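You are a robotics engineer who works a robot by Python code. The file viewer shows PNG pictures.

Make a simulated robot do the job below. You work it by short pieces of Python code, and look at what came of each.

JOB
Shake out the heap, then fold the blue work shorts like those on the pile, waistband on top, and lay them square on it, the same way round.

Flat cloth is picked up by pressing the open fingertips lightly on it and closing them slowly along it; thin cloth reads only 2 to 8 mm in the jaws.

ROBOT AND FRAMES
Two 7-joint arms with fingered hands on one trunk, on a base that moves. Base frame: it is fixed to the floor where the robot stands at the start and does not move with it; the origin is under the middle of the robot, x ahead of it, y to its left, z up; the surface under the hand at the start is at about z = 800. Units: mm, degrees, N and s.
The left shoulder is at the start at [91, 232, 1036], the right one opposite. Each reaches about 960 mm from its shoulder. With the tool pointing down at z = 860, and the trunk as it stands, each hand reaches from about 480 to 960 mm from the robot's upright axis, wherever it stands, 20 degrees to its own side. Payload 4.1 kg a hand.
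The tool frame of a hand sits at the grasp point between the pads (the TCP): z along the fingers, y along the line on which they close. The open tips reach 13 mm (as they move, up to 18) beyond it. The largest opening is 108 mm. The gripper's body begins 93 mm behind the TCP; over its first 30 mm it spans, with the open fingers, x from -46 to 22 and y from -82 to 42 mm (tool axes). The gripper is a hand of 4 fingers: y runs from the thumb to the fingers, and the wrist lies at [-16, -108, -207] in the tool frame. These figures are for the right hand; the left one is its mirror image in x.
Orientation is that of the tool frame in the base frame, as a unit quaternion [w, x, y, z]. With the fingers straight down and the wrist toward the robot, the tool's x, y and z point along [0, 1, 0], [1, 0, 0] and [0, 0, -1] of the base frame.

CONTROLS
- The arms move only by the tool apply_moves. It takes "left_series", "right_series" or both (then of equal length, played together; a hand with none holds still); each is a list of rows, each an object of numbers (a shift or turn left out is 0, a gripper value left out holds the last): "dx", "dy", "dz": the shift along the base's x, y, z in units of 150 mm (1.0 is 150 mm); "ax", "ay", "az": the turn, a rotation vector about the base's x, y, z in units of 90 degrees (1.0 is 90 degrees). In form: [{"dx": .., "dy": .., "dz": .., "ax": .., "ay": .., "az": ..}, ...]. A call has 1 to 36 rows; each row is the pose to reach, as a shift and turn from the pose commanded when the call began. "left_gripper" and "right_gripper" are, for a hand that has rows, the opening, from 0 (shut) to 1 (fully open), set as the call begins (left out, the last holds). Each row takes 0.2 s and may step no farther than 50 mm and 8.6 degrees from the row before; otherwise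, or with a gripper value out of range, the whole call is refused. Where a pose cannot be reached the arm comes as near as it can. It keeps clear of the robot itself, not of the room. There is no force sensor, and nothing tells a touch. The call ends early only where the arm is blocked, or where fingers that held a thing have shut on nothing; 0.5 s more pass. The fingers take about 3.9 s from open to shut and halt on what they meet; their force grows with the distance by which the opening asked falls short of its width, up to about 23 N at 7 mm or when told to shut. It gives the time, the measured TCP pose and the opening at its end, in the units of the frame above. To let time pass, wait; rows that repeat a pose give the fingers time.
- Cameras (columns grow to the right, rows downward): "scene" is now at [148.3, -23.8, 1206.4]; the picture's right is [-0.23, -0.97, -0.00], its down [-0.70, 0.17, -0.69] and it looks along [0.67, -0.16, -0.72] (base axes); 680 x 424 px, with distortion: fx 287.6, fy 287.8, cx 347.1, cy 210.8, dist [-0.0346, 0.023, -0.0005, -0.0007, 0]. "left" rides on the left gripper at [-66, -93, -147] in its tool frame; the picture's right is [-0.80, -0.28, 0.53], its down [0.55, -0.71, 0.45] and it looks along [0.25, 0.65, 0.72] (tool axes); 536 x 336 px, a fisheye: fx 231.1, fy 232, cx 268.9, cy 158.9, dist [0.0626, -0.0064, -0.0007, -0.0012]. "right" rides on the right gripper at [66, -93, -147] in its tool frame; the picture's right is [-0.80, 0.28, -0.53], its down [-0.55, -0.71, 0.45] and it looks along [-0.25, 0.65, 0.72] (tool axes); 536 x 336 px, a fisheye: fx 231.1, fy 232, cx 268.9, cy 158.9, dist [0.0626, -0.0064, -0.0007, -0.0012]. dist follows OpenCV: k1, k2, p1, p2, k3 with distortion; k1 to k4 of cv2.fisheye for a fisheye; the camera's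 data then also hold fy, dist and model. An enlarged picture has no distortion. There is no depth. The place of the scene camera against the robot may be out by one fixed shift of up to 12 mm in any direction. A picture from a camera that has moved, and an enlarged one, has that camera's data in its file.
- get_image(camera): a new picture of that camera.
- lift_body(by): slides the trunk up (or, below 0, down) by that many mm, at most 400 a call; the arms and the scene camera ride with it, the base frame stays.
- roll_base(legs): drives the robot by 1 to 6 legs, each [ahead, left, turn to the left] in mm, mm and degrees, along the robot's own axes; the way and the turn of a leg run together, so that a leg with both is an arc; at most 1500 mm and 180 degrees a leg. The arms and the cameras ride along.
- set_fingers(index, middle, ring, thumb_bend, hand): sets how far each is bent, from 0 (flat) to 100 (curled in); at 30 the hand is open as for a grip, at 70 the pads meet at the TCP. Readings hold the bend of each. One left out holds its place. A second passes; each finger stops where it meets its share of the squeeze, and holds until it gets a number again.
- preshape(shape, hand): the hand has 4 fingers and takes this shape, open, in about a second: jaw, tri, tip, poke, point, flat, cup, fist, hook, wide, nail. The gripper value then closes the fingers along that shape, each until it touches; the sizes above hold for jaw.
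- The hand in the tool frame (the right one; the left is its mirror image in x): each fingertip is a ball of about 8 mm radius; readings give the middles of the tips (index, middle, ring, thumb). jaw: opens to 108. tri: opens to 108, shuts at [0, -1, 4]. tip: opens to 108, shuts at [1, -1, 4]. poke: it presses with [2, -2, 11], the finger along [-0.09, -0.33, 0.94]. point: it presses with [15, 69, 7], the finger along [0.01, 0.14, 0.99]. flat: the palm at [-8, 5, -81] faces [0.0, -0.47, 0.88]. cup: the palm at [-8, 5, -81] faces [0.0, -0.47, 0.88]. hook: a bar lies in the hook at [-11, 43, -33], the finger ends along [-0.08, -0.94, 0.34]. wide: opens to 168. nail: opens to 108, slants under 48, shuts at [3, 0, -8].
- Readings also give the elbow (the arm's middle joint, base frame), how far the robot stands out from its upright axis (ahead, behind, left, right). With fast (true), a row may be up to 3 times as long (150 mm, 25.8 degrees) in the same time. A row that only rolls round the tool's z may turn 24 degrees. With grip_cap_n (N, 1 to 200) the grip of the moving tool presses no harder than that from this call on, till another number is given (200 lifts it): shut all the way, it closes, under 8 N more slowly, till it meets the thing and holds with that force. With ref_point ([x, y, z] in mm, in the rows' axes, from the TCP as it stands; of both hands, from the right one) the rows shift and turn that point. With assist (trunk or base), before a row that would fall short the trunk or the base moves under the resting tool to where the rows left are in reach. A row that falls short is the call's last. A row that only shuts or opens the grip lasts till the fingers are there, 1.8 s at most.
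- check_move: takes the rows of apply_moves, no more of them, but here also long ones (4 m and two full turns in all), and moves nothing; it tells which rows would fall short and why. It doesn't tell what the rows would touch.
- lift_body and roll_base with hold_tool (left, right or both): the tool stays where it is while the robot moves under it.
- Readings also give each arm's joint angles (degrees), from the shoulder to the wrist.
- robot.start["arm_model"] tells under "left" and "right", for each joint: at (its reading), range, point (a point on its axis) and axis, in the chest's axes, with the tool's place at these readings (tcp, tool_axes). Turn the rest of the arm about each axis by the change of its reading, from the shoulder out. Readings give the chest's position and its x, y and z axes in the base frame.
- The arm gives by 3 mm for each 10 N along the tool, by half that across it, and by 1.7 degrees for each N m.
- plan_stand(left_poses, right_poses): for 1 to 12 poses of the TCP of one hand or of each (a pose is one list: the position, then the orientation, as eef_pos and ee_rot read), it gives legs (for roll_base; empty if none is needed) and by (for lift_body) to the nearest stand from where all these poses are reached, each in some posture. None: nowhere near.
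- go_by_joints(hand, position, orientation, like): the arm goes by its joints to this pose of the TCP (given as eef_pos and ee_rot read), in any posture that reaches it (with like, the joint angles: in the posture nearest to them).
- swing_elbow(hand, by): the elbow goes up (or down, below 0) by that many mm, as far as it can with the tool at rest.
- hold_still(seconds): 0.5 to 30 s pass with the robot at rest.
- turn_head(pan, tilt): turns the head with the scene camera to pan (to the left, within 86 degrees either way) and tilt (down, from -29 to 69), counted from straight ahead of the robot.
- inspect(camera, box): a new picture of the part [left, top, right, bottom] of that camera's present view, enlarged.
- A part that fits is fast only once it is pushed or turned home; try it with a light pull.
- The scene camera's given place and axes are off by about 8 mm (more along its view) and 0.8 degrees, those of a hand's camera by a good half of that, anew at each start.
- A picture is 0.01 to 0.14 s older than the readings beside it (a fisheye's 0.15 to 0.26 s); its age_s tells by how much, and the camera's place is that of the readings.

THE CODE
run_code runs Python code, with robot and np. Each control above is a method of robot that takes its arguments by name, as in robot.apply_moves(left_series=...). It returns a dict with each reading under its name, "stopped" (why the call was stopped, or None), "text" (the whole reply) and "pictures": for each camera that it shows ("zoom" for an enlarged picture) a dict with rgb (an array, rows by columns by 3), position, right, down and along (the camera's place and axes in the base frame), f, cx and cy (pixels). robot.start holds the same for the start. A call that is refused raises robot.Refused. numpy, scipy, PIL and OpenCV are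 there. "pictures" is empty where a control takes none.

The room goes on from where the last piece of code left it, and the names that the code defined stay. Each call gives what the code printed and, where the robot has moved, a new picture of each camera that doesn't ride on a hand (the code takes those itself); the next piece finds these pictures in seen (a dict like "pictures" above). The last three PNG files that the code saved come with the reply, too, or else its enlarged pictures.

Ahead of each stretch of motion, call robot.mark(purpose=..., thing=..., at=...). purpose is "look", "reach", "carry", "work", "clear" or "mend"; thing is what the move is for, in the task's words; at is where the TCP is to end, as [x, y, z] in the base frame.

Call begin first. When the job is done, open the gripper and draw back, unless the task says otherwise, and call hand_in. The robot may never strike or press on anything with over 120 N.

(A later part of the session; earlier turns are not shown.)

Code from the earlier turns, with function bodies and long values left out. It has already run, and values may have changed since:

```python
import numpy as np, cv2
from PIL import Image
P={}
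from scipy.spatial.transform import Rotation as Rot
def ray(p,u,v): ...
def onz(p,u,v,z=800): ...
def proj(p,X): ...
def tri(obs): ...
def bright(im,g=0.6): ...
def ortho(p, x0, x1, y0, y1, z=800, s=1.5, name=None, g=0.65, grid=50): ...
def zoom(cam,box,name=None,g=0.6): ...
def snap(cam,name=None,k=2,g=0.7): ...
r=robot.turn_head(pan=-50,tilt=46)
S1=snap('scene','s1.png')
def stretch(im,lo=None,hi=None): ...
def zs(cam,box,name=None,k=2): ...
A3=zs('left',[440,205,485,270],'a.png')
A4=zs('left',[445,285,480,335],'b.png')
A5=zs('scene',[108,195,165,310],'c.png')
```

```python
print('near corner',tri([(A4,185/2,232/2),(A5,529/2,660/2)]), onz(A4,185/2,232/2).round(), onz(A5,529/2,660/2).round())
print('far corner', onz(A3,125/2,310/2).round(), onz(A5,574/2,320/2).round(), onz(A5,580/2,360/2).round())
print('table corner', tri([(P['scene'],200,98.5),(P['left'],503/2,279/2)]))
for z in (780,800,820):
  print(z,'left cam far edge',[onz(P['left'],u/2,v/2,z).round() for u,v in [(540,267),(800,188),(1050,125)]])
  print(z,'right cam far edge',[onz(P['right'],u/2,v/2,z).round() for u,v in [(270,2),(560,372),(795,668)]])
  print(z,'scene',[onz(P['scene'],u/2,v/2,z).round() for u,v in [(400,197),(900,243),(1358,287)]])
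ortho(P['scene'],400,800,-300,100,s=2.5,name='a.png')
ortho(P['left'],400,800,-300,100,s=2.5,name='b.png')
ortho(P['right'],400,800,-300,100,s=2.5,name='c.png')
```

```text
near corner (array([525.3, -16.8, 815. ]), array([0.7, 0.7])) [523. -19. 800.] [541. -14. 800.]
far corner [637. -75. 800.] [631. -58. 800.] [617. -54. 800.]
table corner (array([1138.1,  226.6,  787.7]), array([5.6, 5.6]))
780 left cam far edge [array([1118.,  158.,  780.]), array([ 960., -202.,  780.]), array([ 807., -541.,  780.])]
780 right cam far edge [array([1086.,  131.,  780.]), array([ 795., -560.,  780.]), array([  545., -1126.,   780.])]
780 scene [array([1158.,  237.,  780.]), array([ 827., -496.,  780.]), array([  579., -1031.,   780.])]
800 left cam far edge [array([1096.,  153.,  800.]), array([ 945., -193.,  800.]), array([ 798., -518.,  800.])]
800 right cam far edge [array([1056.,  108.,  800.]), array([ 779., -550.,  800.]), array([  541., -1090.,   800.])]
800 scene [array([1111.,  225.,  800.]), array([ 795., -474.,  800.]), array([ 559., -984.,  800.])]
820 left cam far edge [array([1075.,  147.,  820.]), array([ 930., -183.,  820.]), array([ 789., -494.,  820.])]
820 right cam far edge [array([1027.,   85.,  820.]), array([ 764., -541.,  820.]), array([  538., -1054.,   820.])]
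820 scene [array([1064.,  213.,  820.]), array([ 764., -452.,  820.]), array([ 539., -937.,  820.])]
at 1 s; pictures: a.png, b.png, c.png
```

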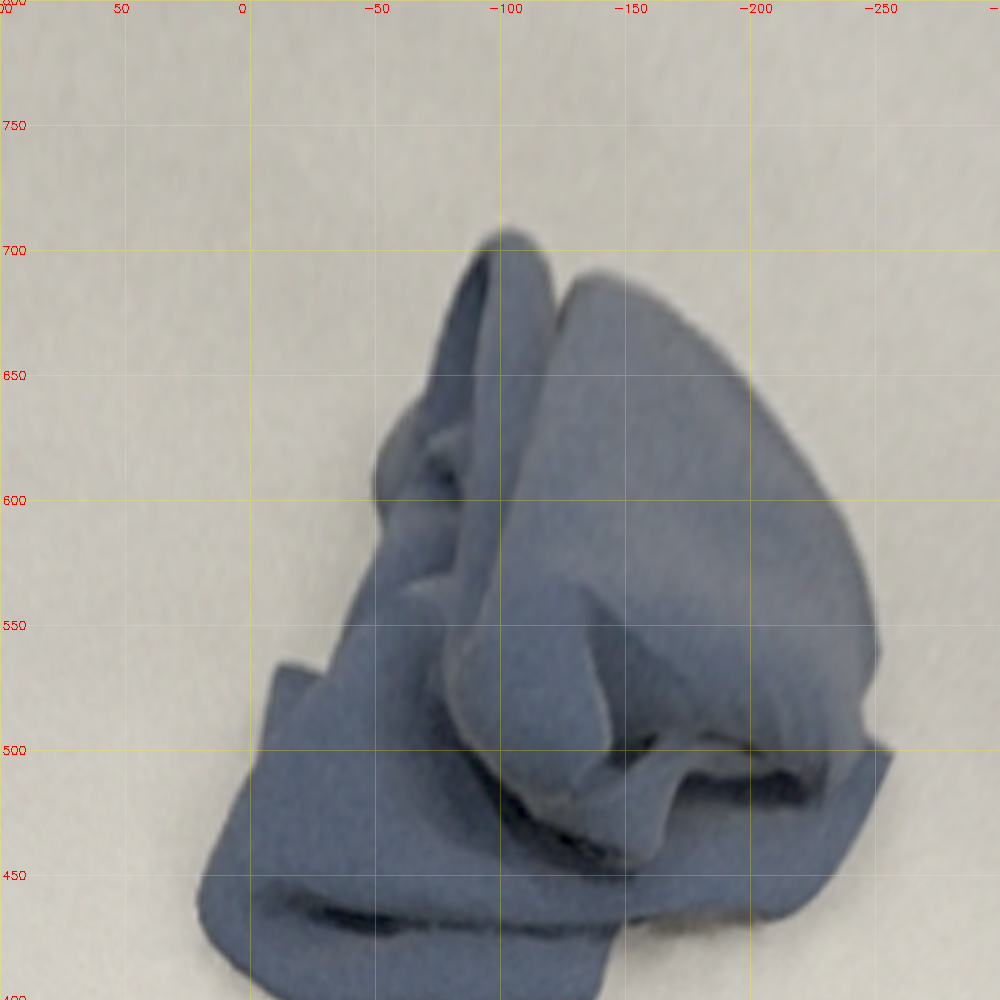

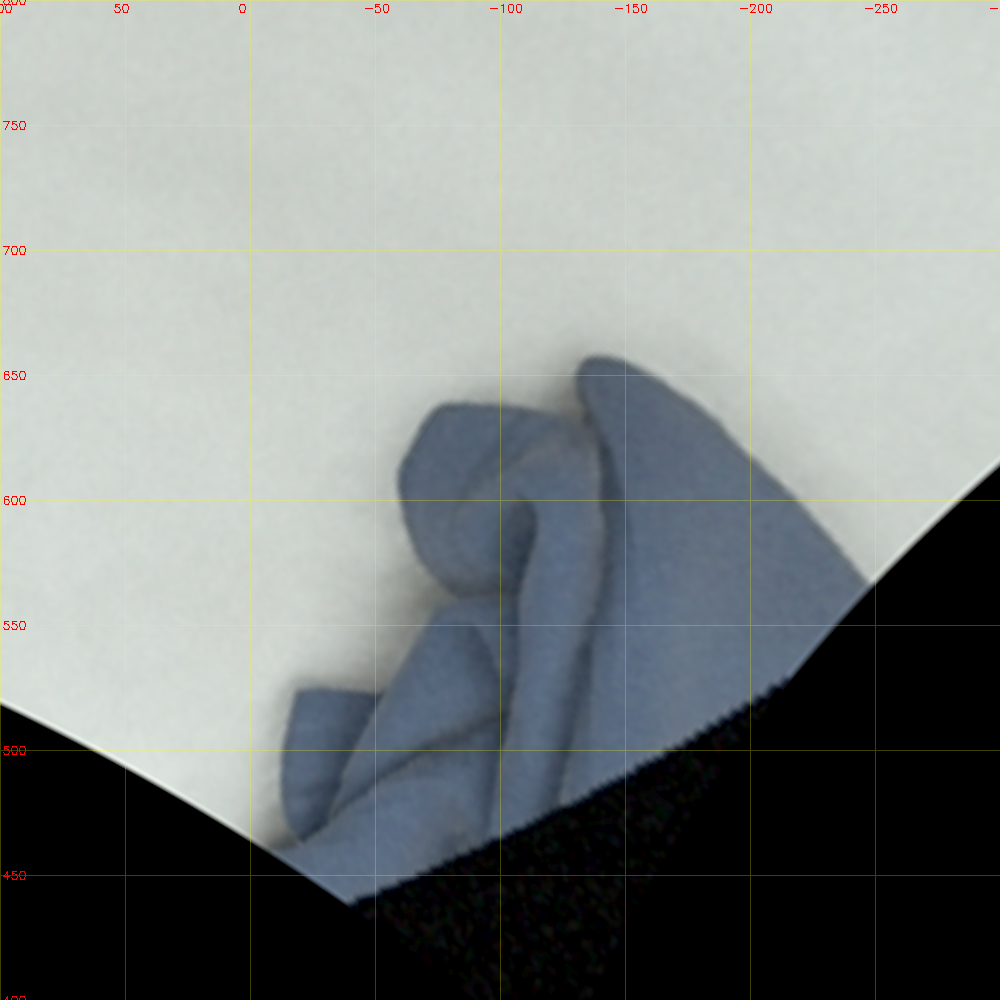

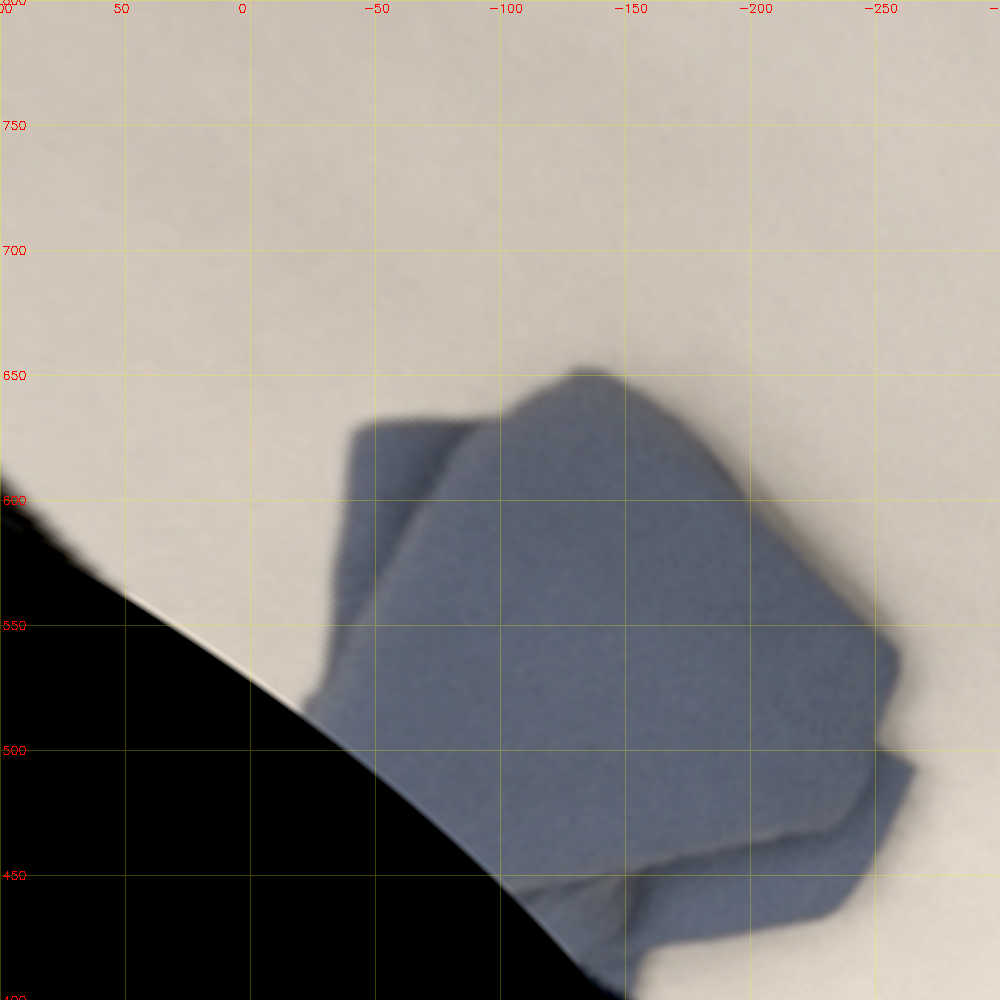

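```python
import time
ST=r
def R_of(q): return Rot.from_quat([q[1],q[2],q[3],q[0]])
def tips(st,h):
    return np.array(st[h+'_eef_pos'])+R_of(st[h+'_ee_rot']).apply(np.array(st[h+'_fingertips']))
def overlay(p,pts,name,k=2,g=0.7,rad=None):
    im=np.ascontiguousarray(cv2.resize(bright(p['rgb'],g),None,fx=k,fy=k,interpolation=cv2.INTER_CUBIC))
    for X,(u,v) in zip(pts,proj(p,pts)):
        c=(int(round((u+.5)*k-.5)),int(round((v+.5)*k-.5)))
        rr=3 if rad is None else int(rad*p['f']*k/np.linalg.norm(X-p['position']))
        cv2.circle(im,c,rr,(255,0,0),1)
    Image.fromarray(im).save(name)
Zt=zoom('scene',[235,0,330,60])
overlay(Zt,tips(ST,'right'),'a.png',rad=8)
overlay(P['left'],tips(ST,'left'),'b.png',rad=8)
overlay(P['right'],tips(ST,'right'),'c.png',rad=8)
def curve_tri(p1,uv,p2,poly):
    poly=np.array(poly,float);best=None
    for a,b in zip(poly[:-1],poly[1:]):
        for t in np.linspace(0,1,15):
            X,res=tri([(p1,*uv),(p2,*(a+t*(b-a)))])
            if best is None or res[0]<best[1][0]: best=(X,res)
    return best
edge=np.array([(600,165),(400,195),(260,240),(125,310),(160,480),(200,560),(400,720),(560,795),(730,838)])/2
for uv in [(588,275),(574,320),(580,360),(605,380)]:
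    print(uv,curve_tri(A5,np.array(uv)/2,A3,edge))
print('ridge',tri([(A5,568/2,88/2),(A3,600/2,440/2)]))
```

```text
(588, 275) (array([566.4, -67.7, 859.7]), array([0.1, 0.1]))
(574, 320) (array([614.7, -59. , 813.2]), array([0.1, 0.1]))
(580, 360) (array([605.4, -55.7, 810. ]), array([1., 1.]))
(605, 380) (array([605.5, -56.9, 801.2]), array([1.3, 1.3]))
ridge (array([600.7, -86.3, 878.4]), array([1.1, 1.1]))
at 1 s; pictures: a.png, b.png, c.png
```

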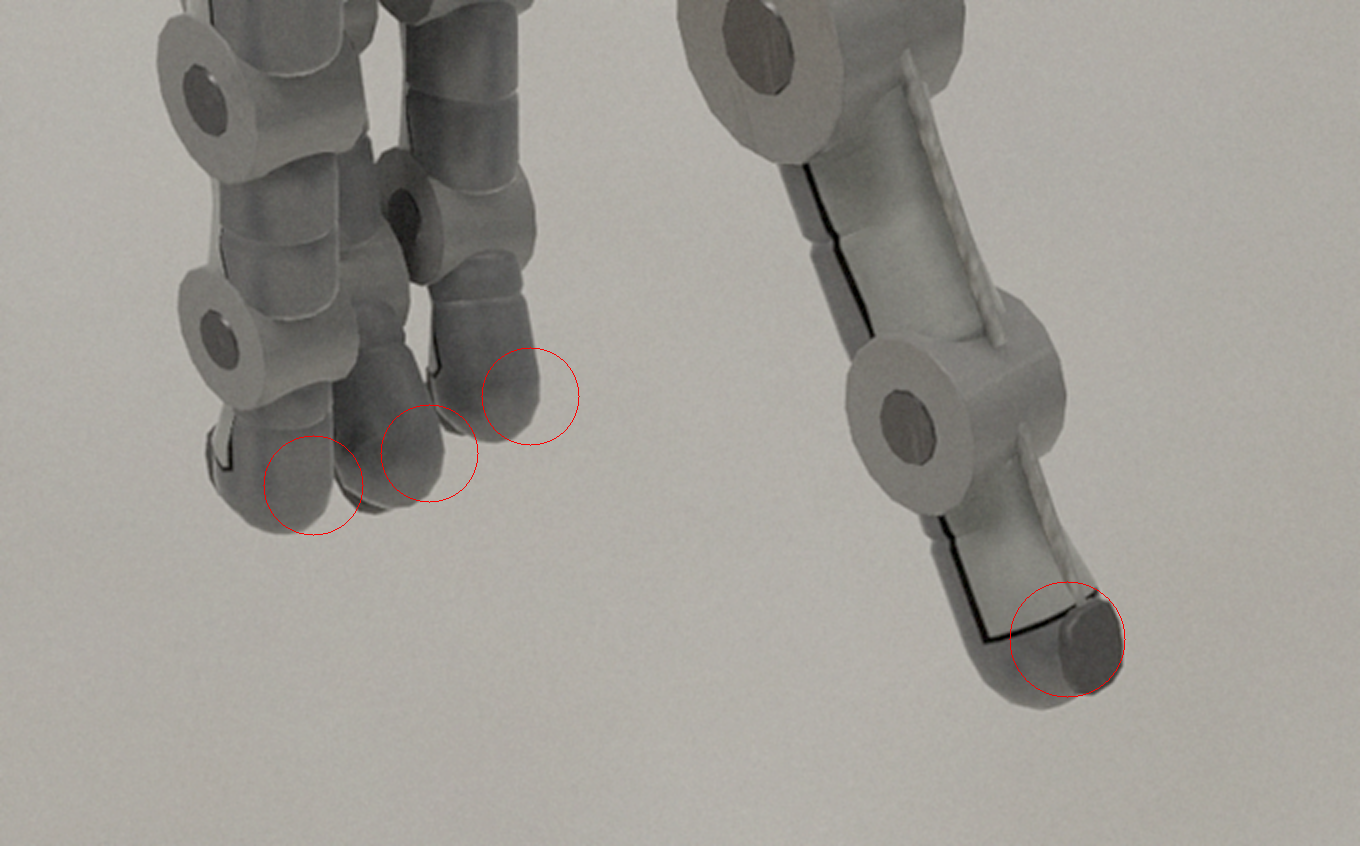

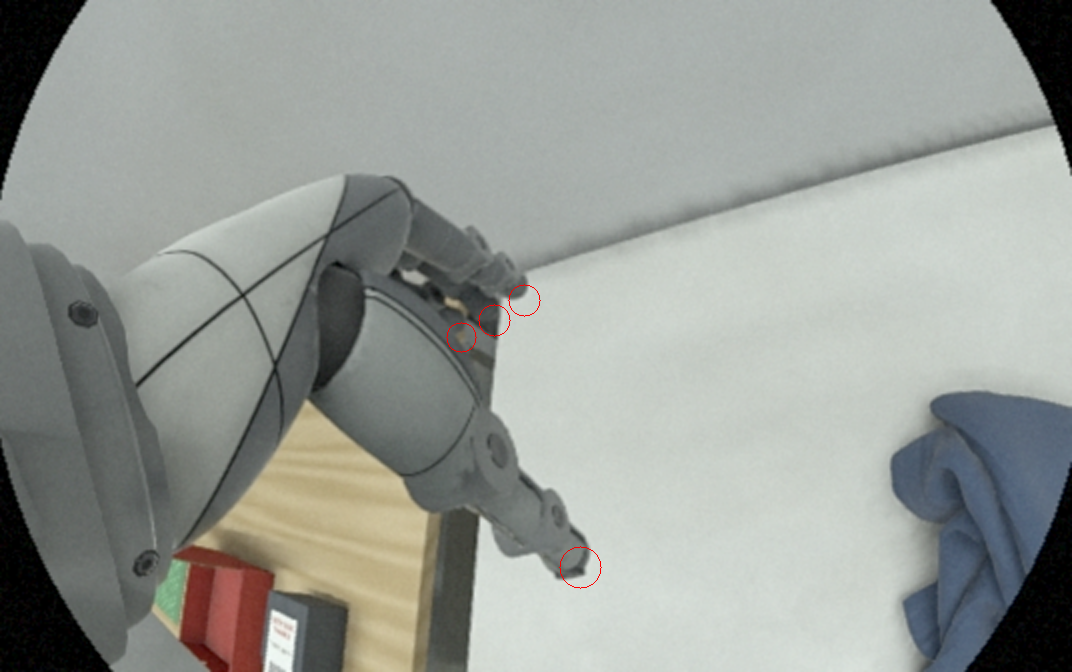

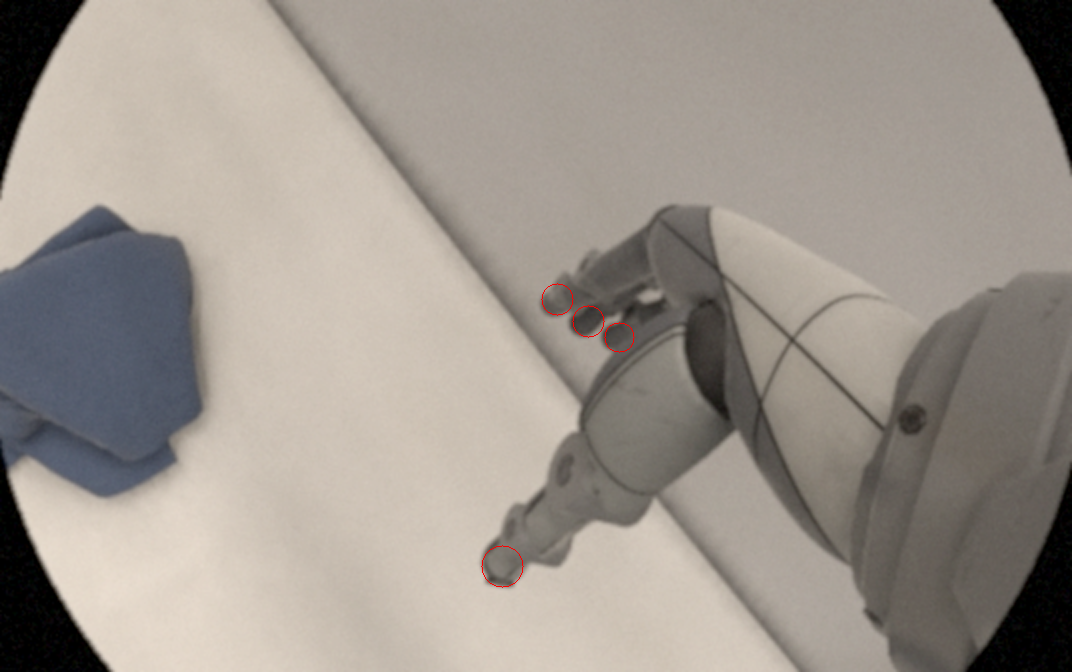

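```python
from scipy.spatial.transform import Slerp
from scipy.interpolate import PchipInterpolator
R0=R_of([0,2**-.5,2**-.5,0])
def RR(yaw=0,pitch=0,roll=0):
    # yaw about z; pitch>0: fingers lean ahead (along tool y); roll>0: fingers lean to the hand's left
    return Rot.from_euler('z',yaw,degrees=True)*Rot.from_euler('x',roll,degrees=True)*Rot.from_euler('y',-pitch,degrees=True)*R0
def q_of(R):
    x,y,z,w=R.as_quat();return [w,x,y,z]
CMD={}
def sync(st,hands=('left','right')):
    for h in hands: CMD[h]=(np.array(st[h+'_eef_pos'],float),R_of(st[h+'_ee_rot']))
sync(ST)
def curve(h,wps,times=None):
    ps=[CMD[h][0]]+[np.array(w[0],float) for w in wps]
    Rs=[CMD[h][1]]
    for w in wps: Rs.append(w[1] if w[1] is not None else Rs[-1])
    if times is None:
        d=[max(np.linalg.norm(b-a)/45,np.degrees((Rb*Ra.inv()).magnitude())/8,0.3) for a,b,Ra,Rb in zip(ps,ps[1:],Rs,Rs[1:])]
        t=np.r_[0,np.cumsum(d)];t/=t[-1]
    else: t=np.r_[0,times]
    fp=PchipInterpolator(t,np.array(ps));fr=Slerp(t,Rot.concatenate(Rs))
    return lambda s:(fp(s),fr(min(max(s,0),1)))
def torows(h,poses):
    p0,Rc=CMD[h];rows=[]
    for p,R in poses:
        d=(np.array(p)-p0)/150;a=np.degrees((R*Rc.inv()).as_rotvec())/90
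        rows.append(dict(dx=float(d[0]),dy=float(d[1]),dz=float(d[2]),ax=float(a[0]),ay=float(a[1]),az=float(a[2])))
    return rows
def ease(s,k=0.5): return (1-k)*s+k*(3*s*s-2*s**3)
def plan(left=None,right=None,step=44,deg=8,n=None,times=None,k=0.5):
    C={h:curve(h,w,times) for h,w in (('left',left),('right',right)) if w}
    for N in range(n or 1,120):
        out={h:[c(ease((i+1)/N,k)) for i in range(N)] for h,c in C.items()};ok=True
        for h,ps in out.items():
            q=[CMD[h]]+ps
            for a,b in zip(q,q[1:]):
                if np.linalg.norm(b[0]-a[0])>step or np.degrees((b[1]*a[1].inv()).magnitude())>deg: ok=False
        if ok: return out
def chk(pl):
    r=robot.check_move(**{h+'_series':torows(h,ps) for h,ps in pl.items()});print(len(next(iter(pl.values()))),'rows:',r['text']);return r
def show(st):
    print('t',st['time_s'],'stopped',st['stopped'],'base',st['robot x, y, heading'],'chest z',st['chest position'][2])
    for h in ('left','right'):
        print(' ',h,st[h+'_eef_pos'],'err',(np.array(st[h+'_eef_pos'])-CMD[h][0]).round(1),'rot err %.1f'%np.degrees((R_of(st[h+'_ee_rot'])*CMD[h][1].inv()).magnitude()),'open',st[h+'_opening'],'bend',st[h+'_bend'],'\n     tips',st[h+'_fingertips'],'\n     q',st[h+'_joint angles'],'elb',st[h+'_elbow'])
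def run(pl,lg=None,rg=None,quiet=False,**kw):
    global ST
    N=len(next(iter(pl.values())))
    for i in range(0,N,36):
        a={h+'_series':torows(h,ps[i:i+36]) for h,ps in pl.items()}
        if lg is not None: a['left_gripper']=lg
        if rg is not None: a['right_gripper']=rg
        ST=robot.apply_moves(**a,**kw)
        for h,ps in pl.items(): CMD[h]=ps[i:i+36][-1]
        if ST['stopped']:
            print('STOPPED',ST['stopped']);print(ST['text']);sync(ST,pl.keys());break
    if not quiet: show(ST)
    return ST
pl=plan(left=[((540,130,985),RR(0))],right=[((600,-180,1000),RR(42)),((640,-45,905),RR(65))])
chk(pl)
pl2=plan(right=[((600,-180,1000),RR(42)),((640,-45,905),RR(65)),((628,-70,815),RR(65))]);chk(pl2)
pl3=plan(left=[((540,130,985),RR(0)),((520,-35,815),RR(0))]);chk(pl3)
```

```text
12 rows: every row is in reach
left fingertips at the last pose, as now bent (base frame): [[600.0, 122.0, 982.0], [601.0, 141.0, 982.0], [601.0, 159.0, 986.0], [478.0, 138.0, 984.0]]
right fingertips at the last pose, as now bent (base frame): [[656.0, 15.0, 903.0], [674.0, 8.0, 903.0], [690.0, 1.0, 907.0], [619.0, -102.0, 904.0]]
18 rows: every row is in reach
right fingertips at the last pose, as now bent (base frame): [[644.0, -10.0, 813.0], [662.0, -17.0, 813.0], [678.0, -24.0, 817.0], [607.0, -127.0, 814.0]]
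12 rows: every row is in reach
left fingertips at the last pose, as now bent (base frame): [[580.0, -43.0, 812.0], [581.0, -24.0, 812.0], [581.0, -6.0, 816.0], [458.0, -27.0, 814.0]]
at 1 s; pictures: scene
```

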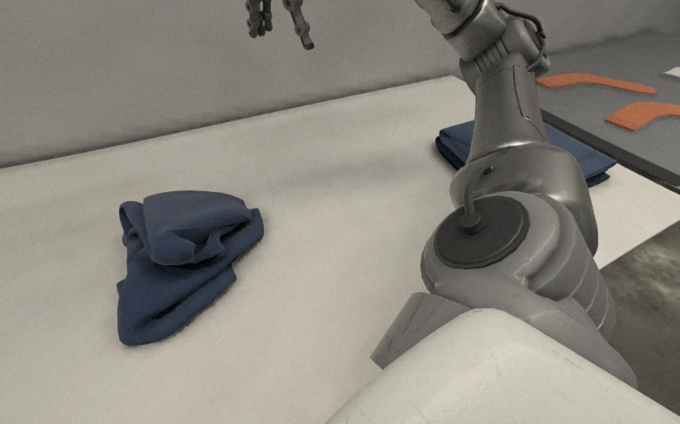

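```python
robot.mark(purpose='reach',thing='waistband corners of the blue work shorts',at=[640,-45,905])
run(pl,lg=0.45,rg=0.42)
S2=snap('scene');L2=snap('left','a.png');R2=snap('right','b.png')
```

```text
t 5.0 stopped None base [2.3, -0.5, -0.0] chest z 1011.3
  left [539.0, 131.0, 985.9] err [-1.   1.   0.9] rot err 0.2 open 49.3 bend [52.0, 52.0, 52.0, 51.0] 
     tips [[-8.1, 32.1, 4.0], [10.0, 31.7, 4.1], [26.9, 33.4, -0.3], [4.0, -31.8, 3.3]] 
     q [87.4, 63.0, -55.6, 137.7, 74.9, -97.9, 91.1] elb [378.0, 477.0, 1112.0]
  right [638.7, -43.8, 906.9] err [-1.3  1.2  1.9] rot err 0.2 open 45.8 bend [53.0, 53.0, 53.0, 53.0] 
     tips [[8.2, 30.9, 5.1], [-9.9, 30.7, 4.3], [-26.8, 31.1, 0.3], [-2.6, -31.2, 2.7]] 
     q [66.4, 39.7, -36.6, 108.2, 78.5, -83.5, 7.5] elb [431.0, -395.0, 947.0]
at 5 s; pictures: scene, a.png, b.png
```

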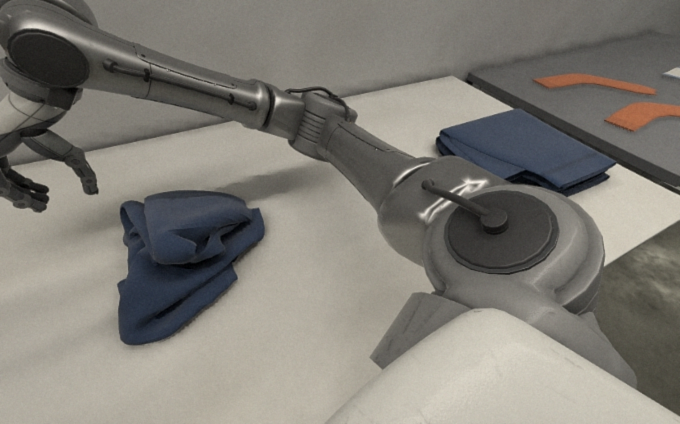

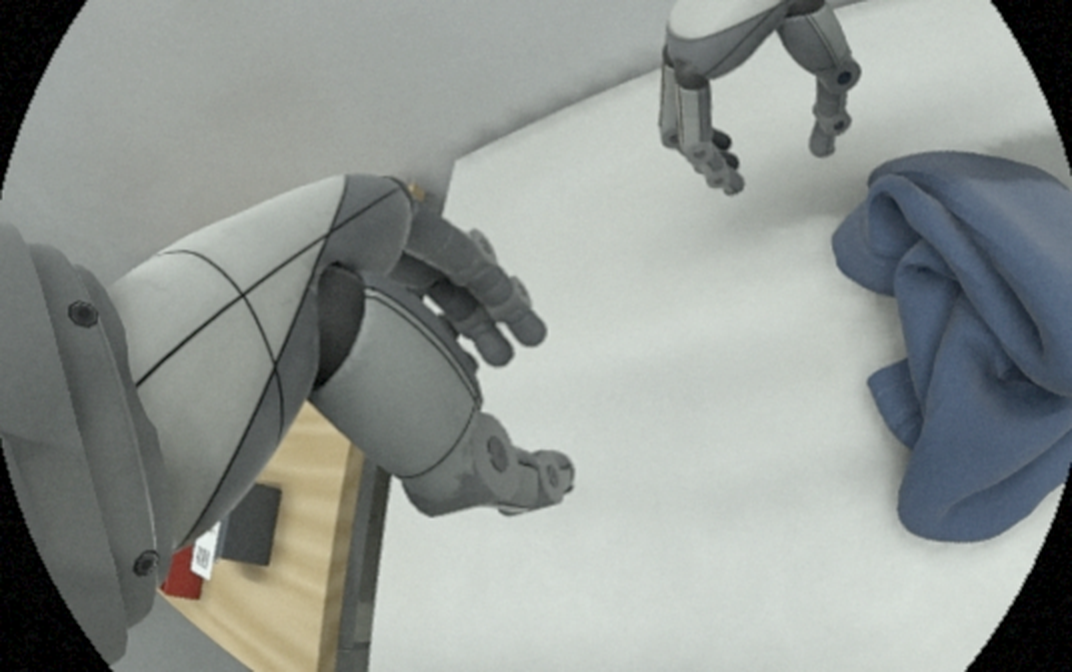

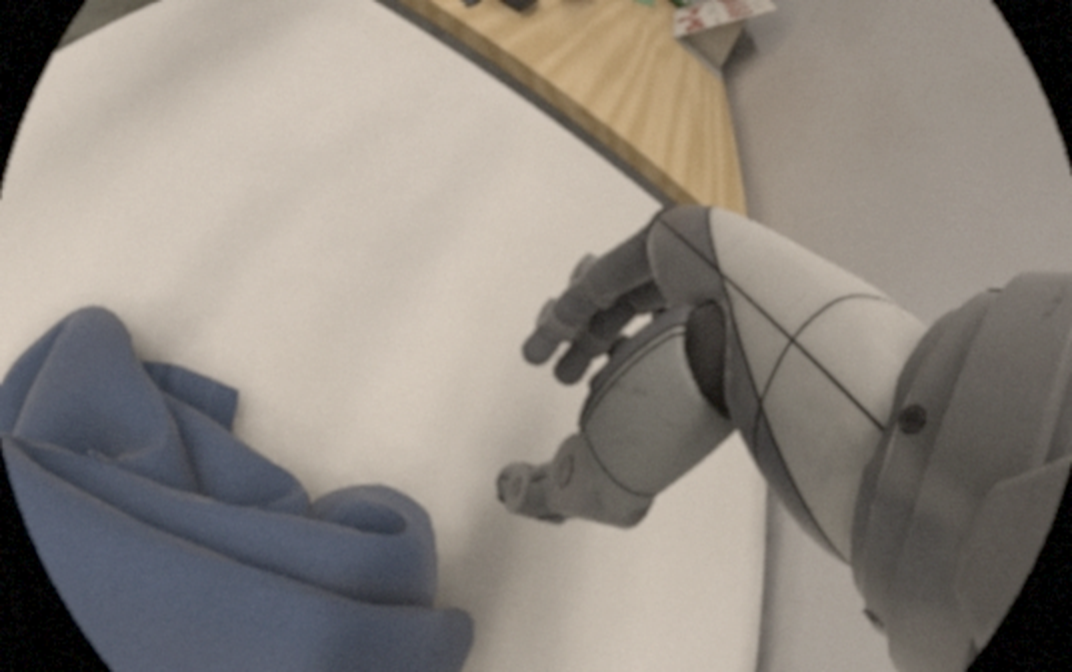

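```python
PZ=zs('scene',[425,98,625,205],'a.png')
LZ=zs('left',[405,80,480,235],'b.png')
RZ=zs('right',[90,180,240,310],'c.png')
```

```text
at 5 s; pictures: a.png, b.png, c.png
```

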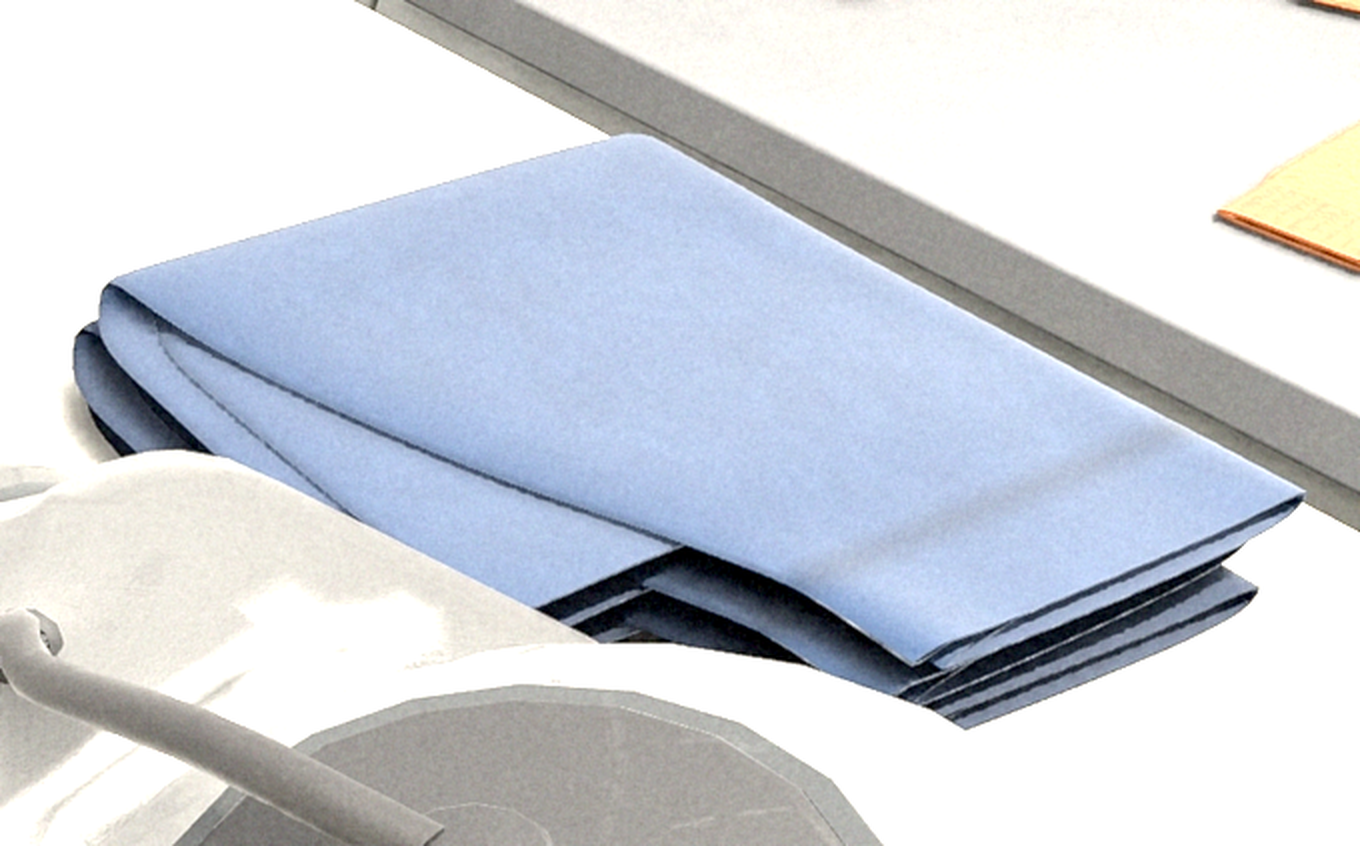

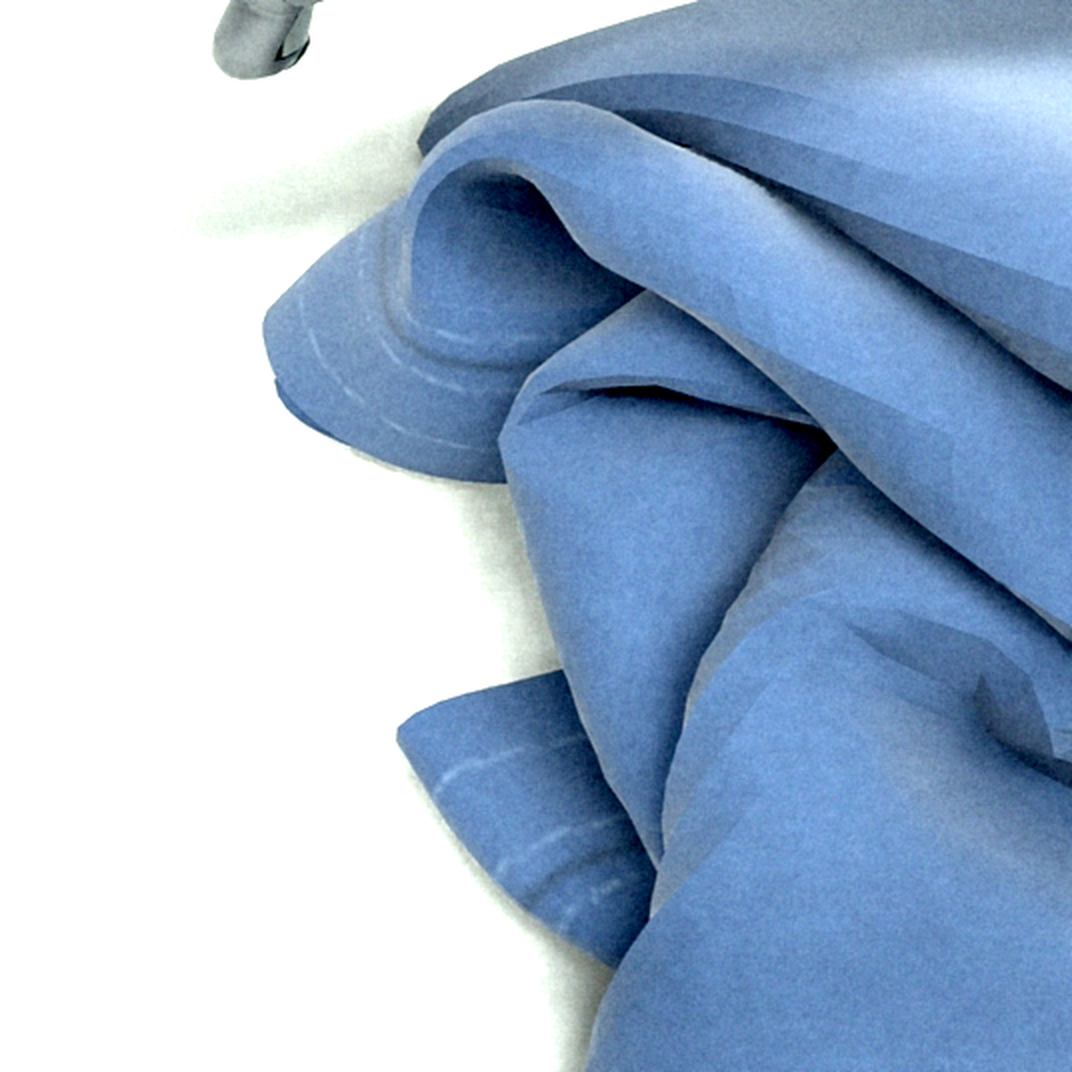

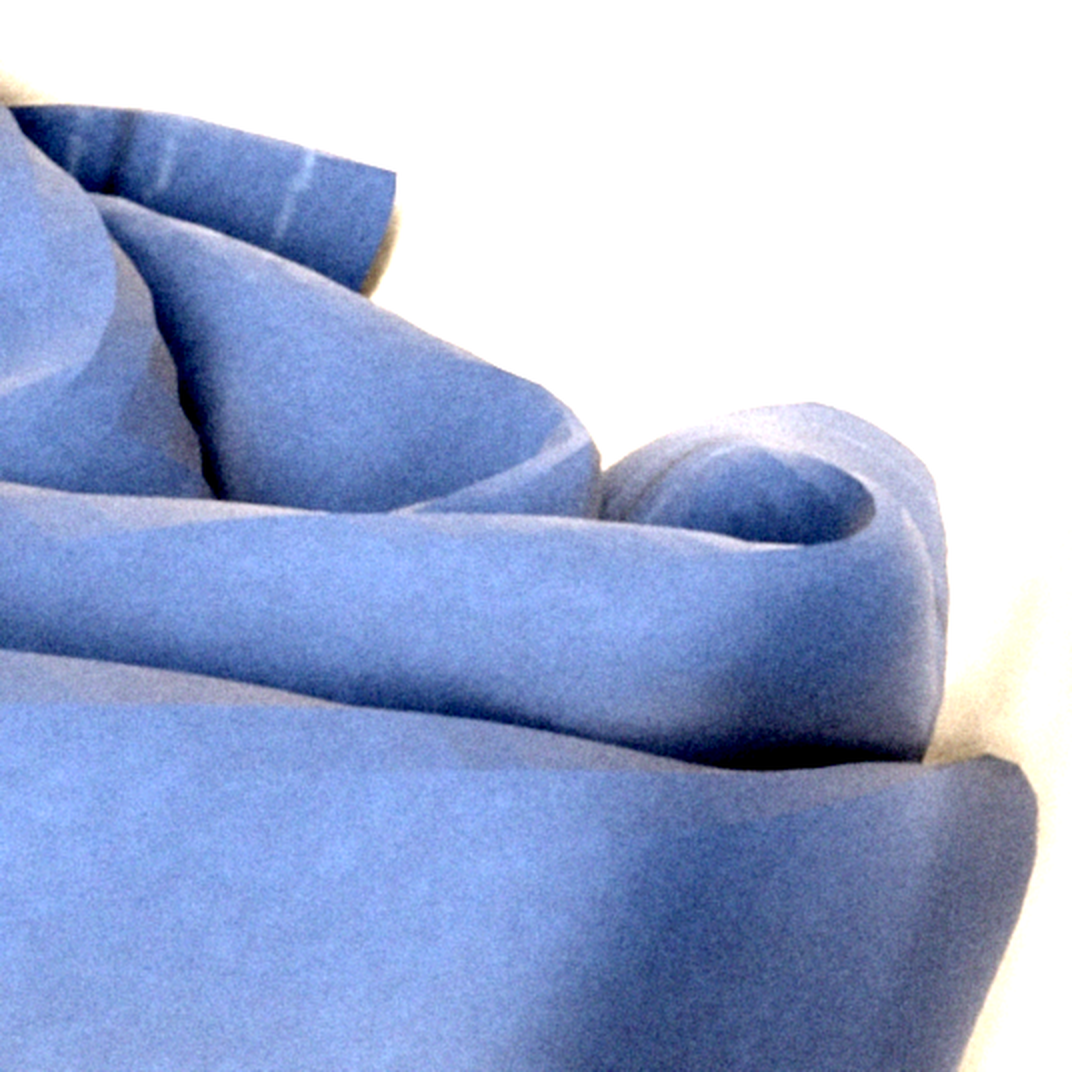

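```python
TH=-24.7
Uv=np.array([np.cos(np.radians(TH)),np.sin(np.radians(TH)),0]);Wv=np.array([-Uv[1],Uv[0],0])
def uw(X): return np.round([X@Uv,X@Wv,X[2]],1)
def T(u,w,z): return u*Uv+w*Wv+np.array([0,0,z])
def ortho_t(p,u0,u1,w0,w1,z=800,s=1.5,name=None,g=0.65,grid=50,st=False):
    M=np.array([Uv,Wv,[0,0,1]]);q=dict(p)
    for k in ('position','right','down','along'): q[k]=M@np.array(p[k])
    if st: q['rgb']=stretch(p['rgb']);g=1
    return ortho(q,u0,u1,w0,w1,z,s,name,g,grid)
for z in (830,845,860):
    print(z,[uw(onz(PZ,u/2,v/2,z)) for u,v in [(112,282),(635,134),(1304,493),(920,663),(680,546)]])
print('bottom',[uw(onz(PZ,u/2,v/2,803)) for u,v in [(1257,592),(968,728),(80,385)]])
ortho_t(PZ,250,650,-850,-400,z=845,s=2.4,name='a.png',st=True)
print('N',tri([(LZ,398/2,736/2),(RZ,396/2,173/2)]),tri([(A4,185/2,232/2),(RZ,396/2,173/2)]),tri([(A5,529/2,660/2),(RZ,396/2,173/2)]))
print('N stitch',tri([(LZ,437/2,788/2),(RZ,312/2,150/2)]))
print('F',tri([(LZ,265/2,320/2),(A3,125/2,305/2)]),tri([(LZ,265/2,320/2),(RZ,930/2,470/2),(A3,125/2,305/2)]))
print('F2',tri([(LZ,278/2,385/2),(RZ,812/2,403/2),(A3,160/2,480/2)]))
print('F seam',tri([(LZ,388/2,210/2),(A3,408/2,195/2)]))
print('ridge',tri([(LZ,485/2,162/2),(RZ,850/2,533/2),(A5,568/2,88/2)]))
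```

```text
830 [array([ 615.3, -505.9,  830. ]), array([ 617.8, -777.7,  830. ]), array([ 344.9, -777.2,  830. ]), array([ 341. , -587.7,  830. ]), array([ 411.3, -568.8,  830. ])]
845 [array([ 596.2, -486.5,  845. ]), array([ 598.6, -747.4,  845. ]), array([ 336.6, -746.9,  845. ]), array([ 332.9, -565. ,  845. ]), array([ 400.4, -546.8,  845. ])]
860 [array([ 577.1, -467. ,  860. ]), array([ 579.5, -717.1,  860. ]), array([ 328.3, -716.7,  860. ]), array([ 324.7, -542.3,  860. ]), array([ 389.5, -524.8,  860. ])]
bottom [array([ 332.5, -761.8,  803. ]), array([ 328.9, -615. ,  803. ]), array([ 595.7, -483.8,  803. ])]
N (array([523.8, -19.9, 811.3]), array([0.9, 0.9])) (array([523.2, -18.4, 804.7]), array([0.7, 0.7])) (array([523.6, -18.9, 815.4]), array([2.7, 2.7]))
N stitch (array([510.8, -17.5, 812.7]), array([0.9, 0.9]))
F (array([636.8, -74.9, 802. ]), array([0.3, 0.3])) (array([633.9, -73.4, 804. ]), array([1.5, 4.3, 2.9]))
F2 (array([610.5, -60. , 809. ]), array([3.2, 8.1, 5.1]))
F seam (array([ 633.8, -106.8,  821.8]), array([0.7, 0.7]))
ridge (array([591. , -87.8, 886. ]), array([2.1, 1.9, 0.9]))
at 5 s; pictures: a.png
```

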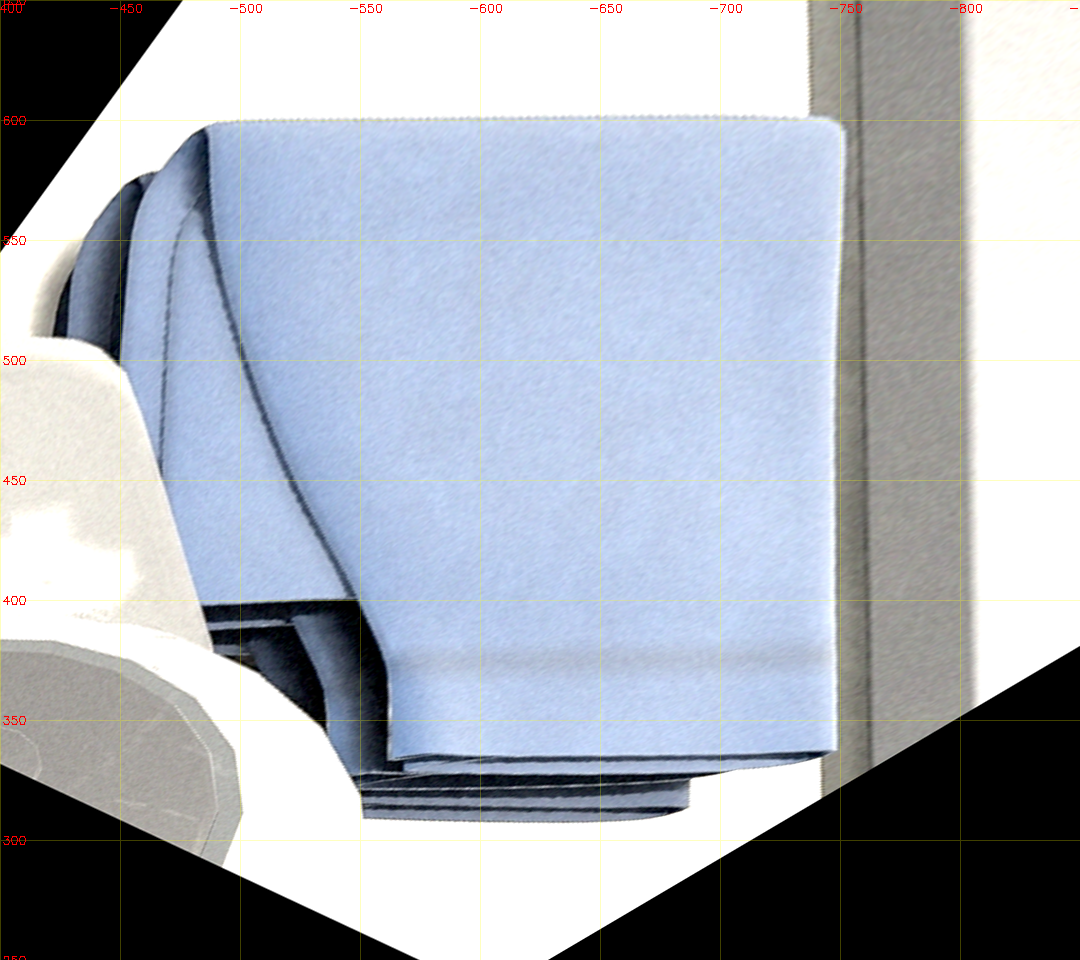

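```python
robot.mark(purpose='reach',thing='far waistband corner of the shorts',at=[626,-69,813])
pl=plan(right=[((638,-50,855),RR(65)),((629,-64,833),RR(65)),((626,-69,813),RR(65))],step=20)
run(pl)
a=zs('left',[380,70,480,200],'a.png');b=zs('scene',[60,160,190,270],'b.png');c=snap('right','c.png')
```

```text
t 6.7 stopped None base [2.3, -0.5, -0.0] chest z 1011.5
  left [538.9, 131.1, 986.2] err [-1.1  1.1  1.2] rot err 0.0 open 49.3 bend [52.0, 52.0, 52.0, 51.0] 
     tips [[-8.1, 32.1, 4.0], [10.0, 31.7, 4.1], [26.9, 33.4, -0.3], [4.0, -31.8, 3.3]] 
     q [87.4, 63.0, -55.6, 137.7, 74.8, -97.9, 91.1] elb [378.0, 477.0, 1112.0]
  right [624.9, -68.1, 816.4] err [-1.1  0.9  3.4] rot err 0.3 open 45.5 bend [53.0, 53.0, 53.0, 53.0] 
     tips [[8.2, 30.9, 5.1], [-9.9, 30.7, 4.3], [-26.8, 31.1, 0.3], [-1.6, -29.9, 3.3]] 
     q [55.8, 41.7, -39.1, 112.9, 72.4, -77.9, 4.6] elb [397.0, -424.0, 890.0]
at 7 s; pictures: scene, a.png, b.png, c.png
```

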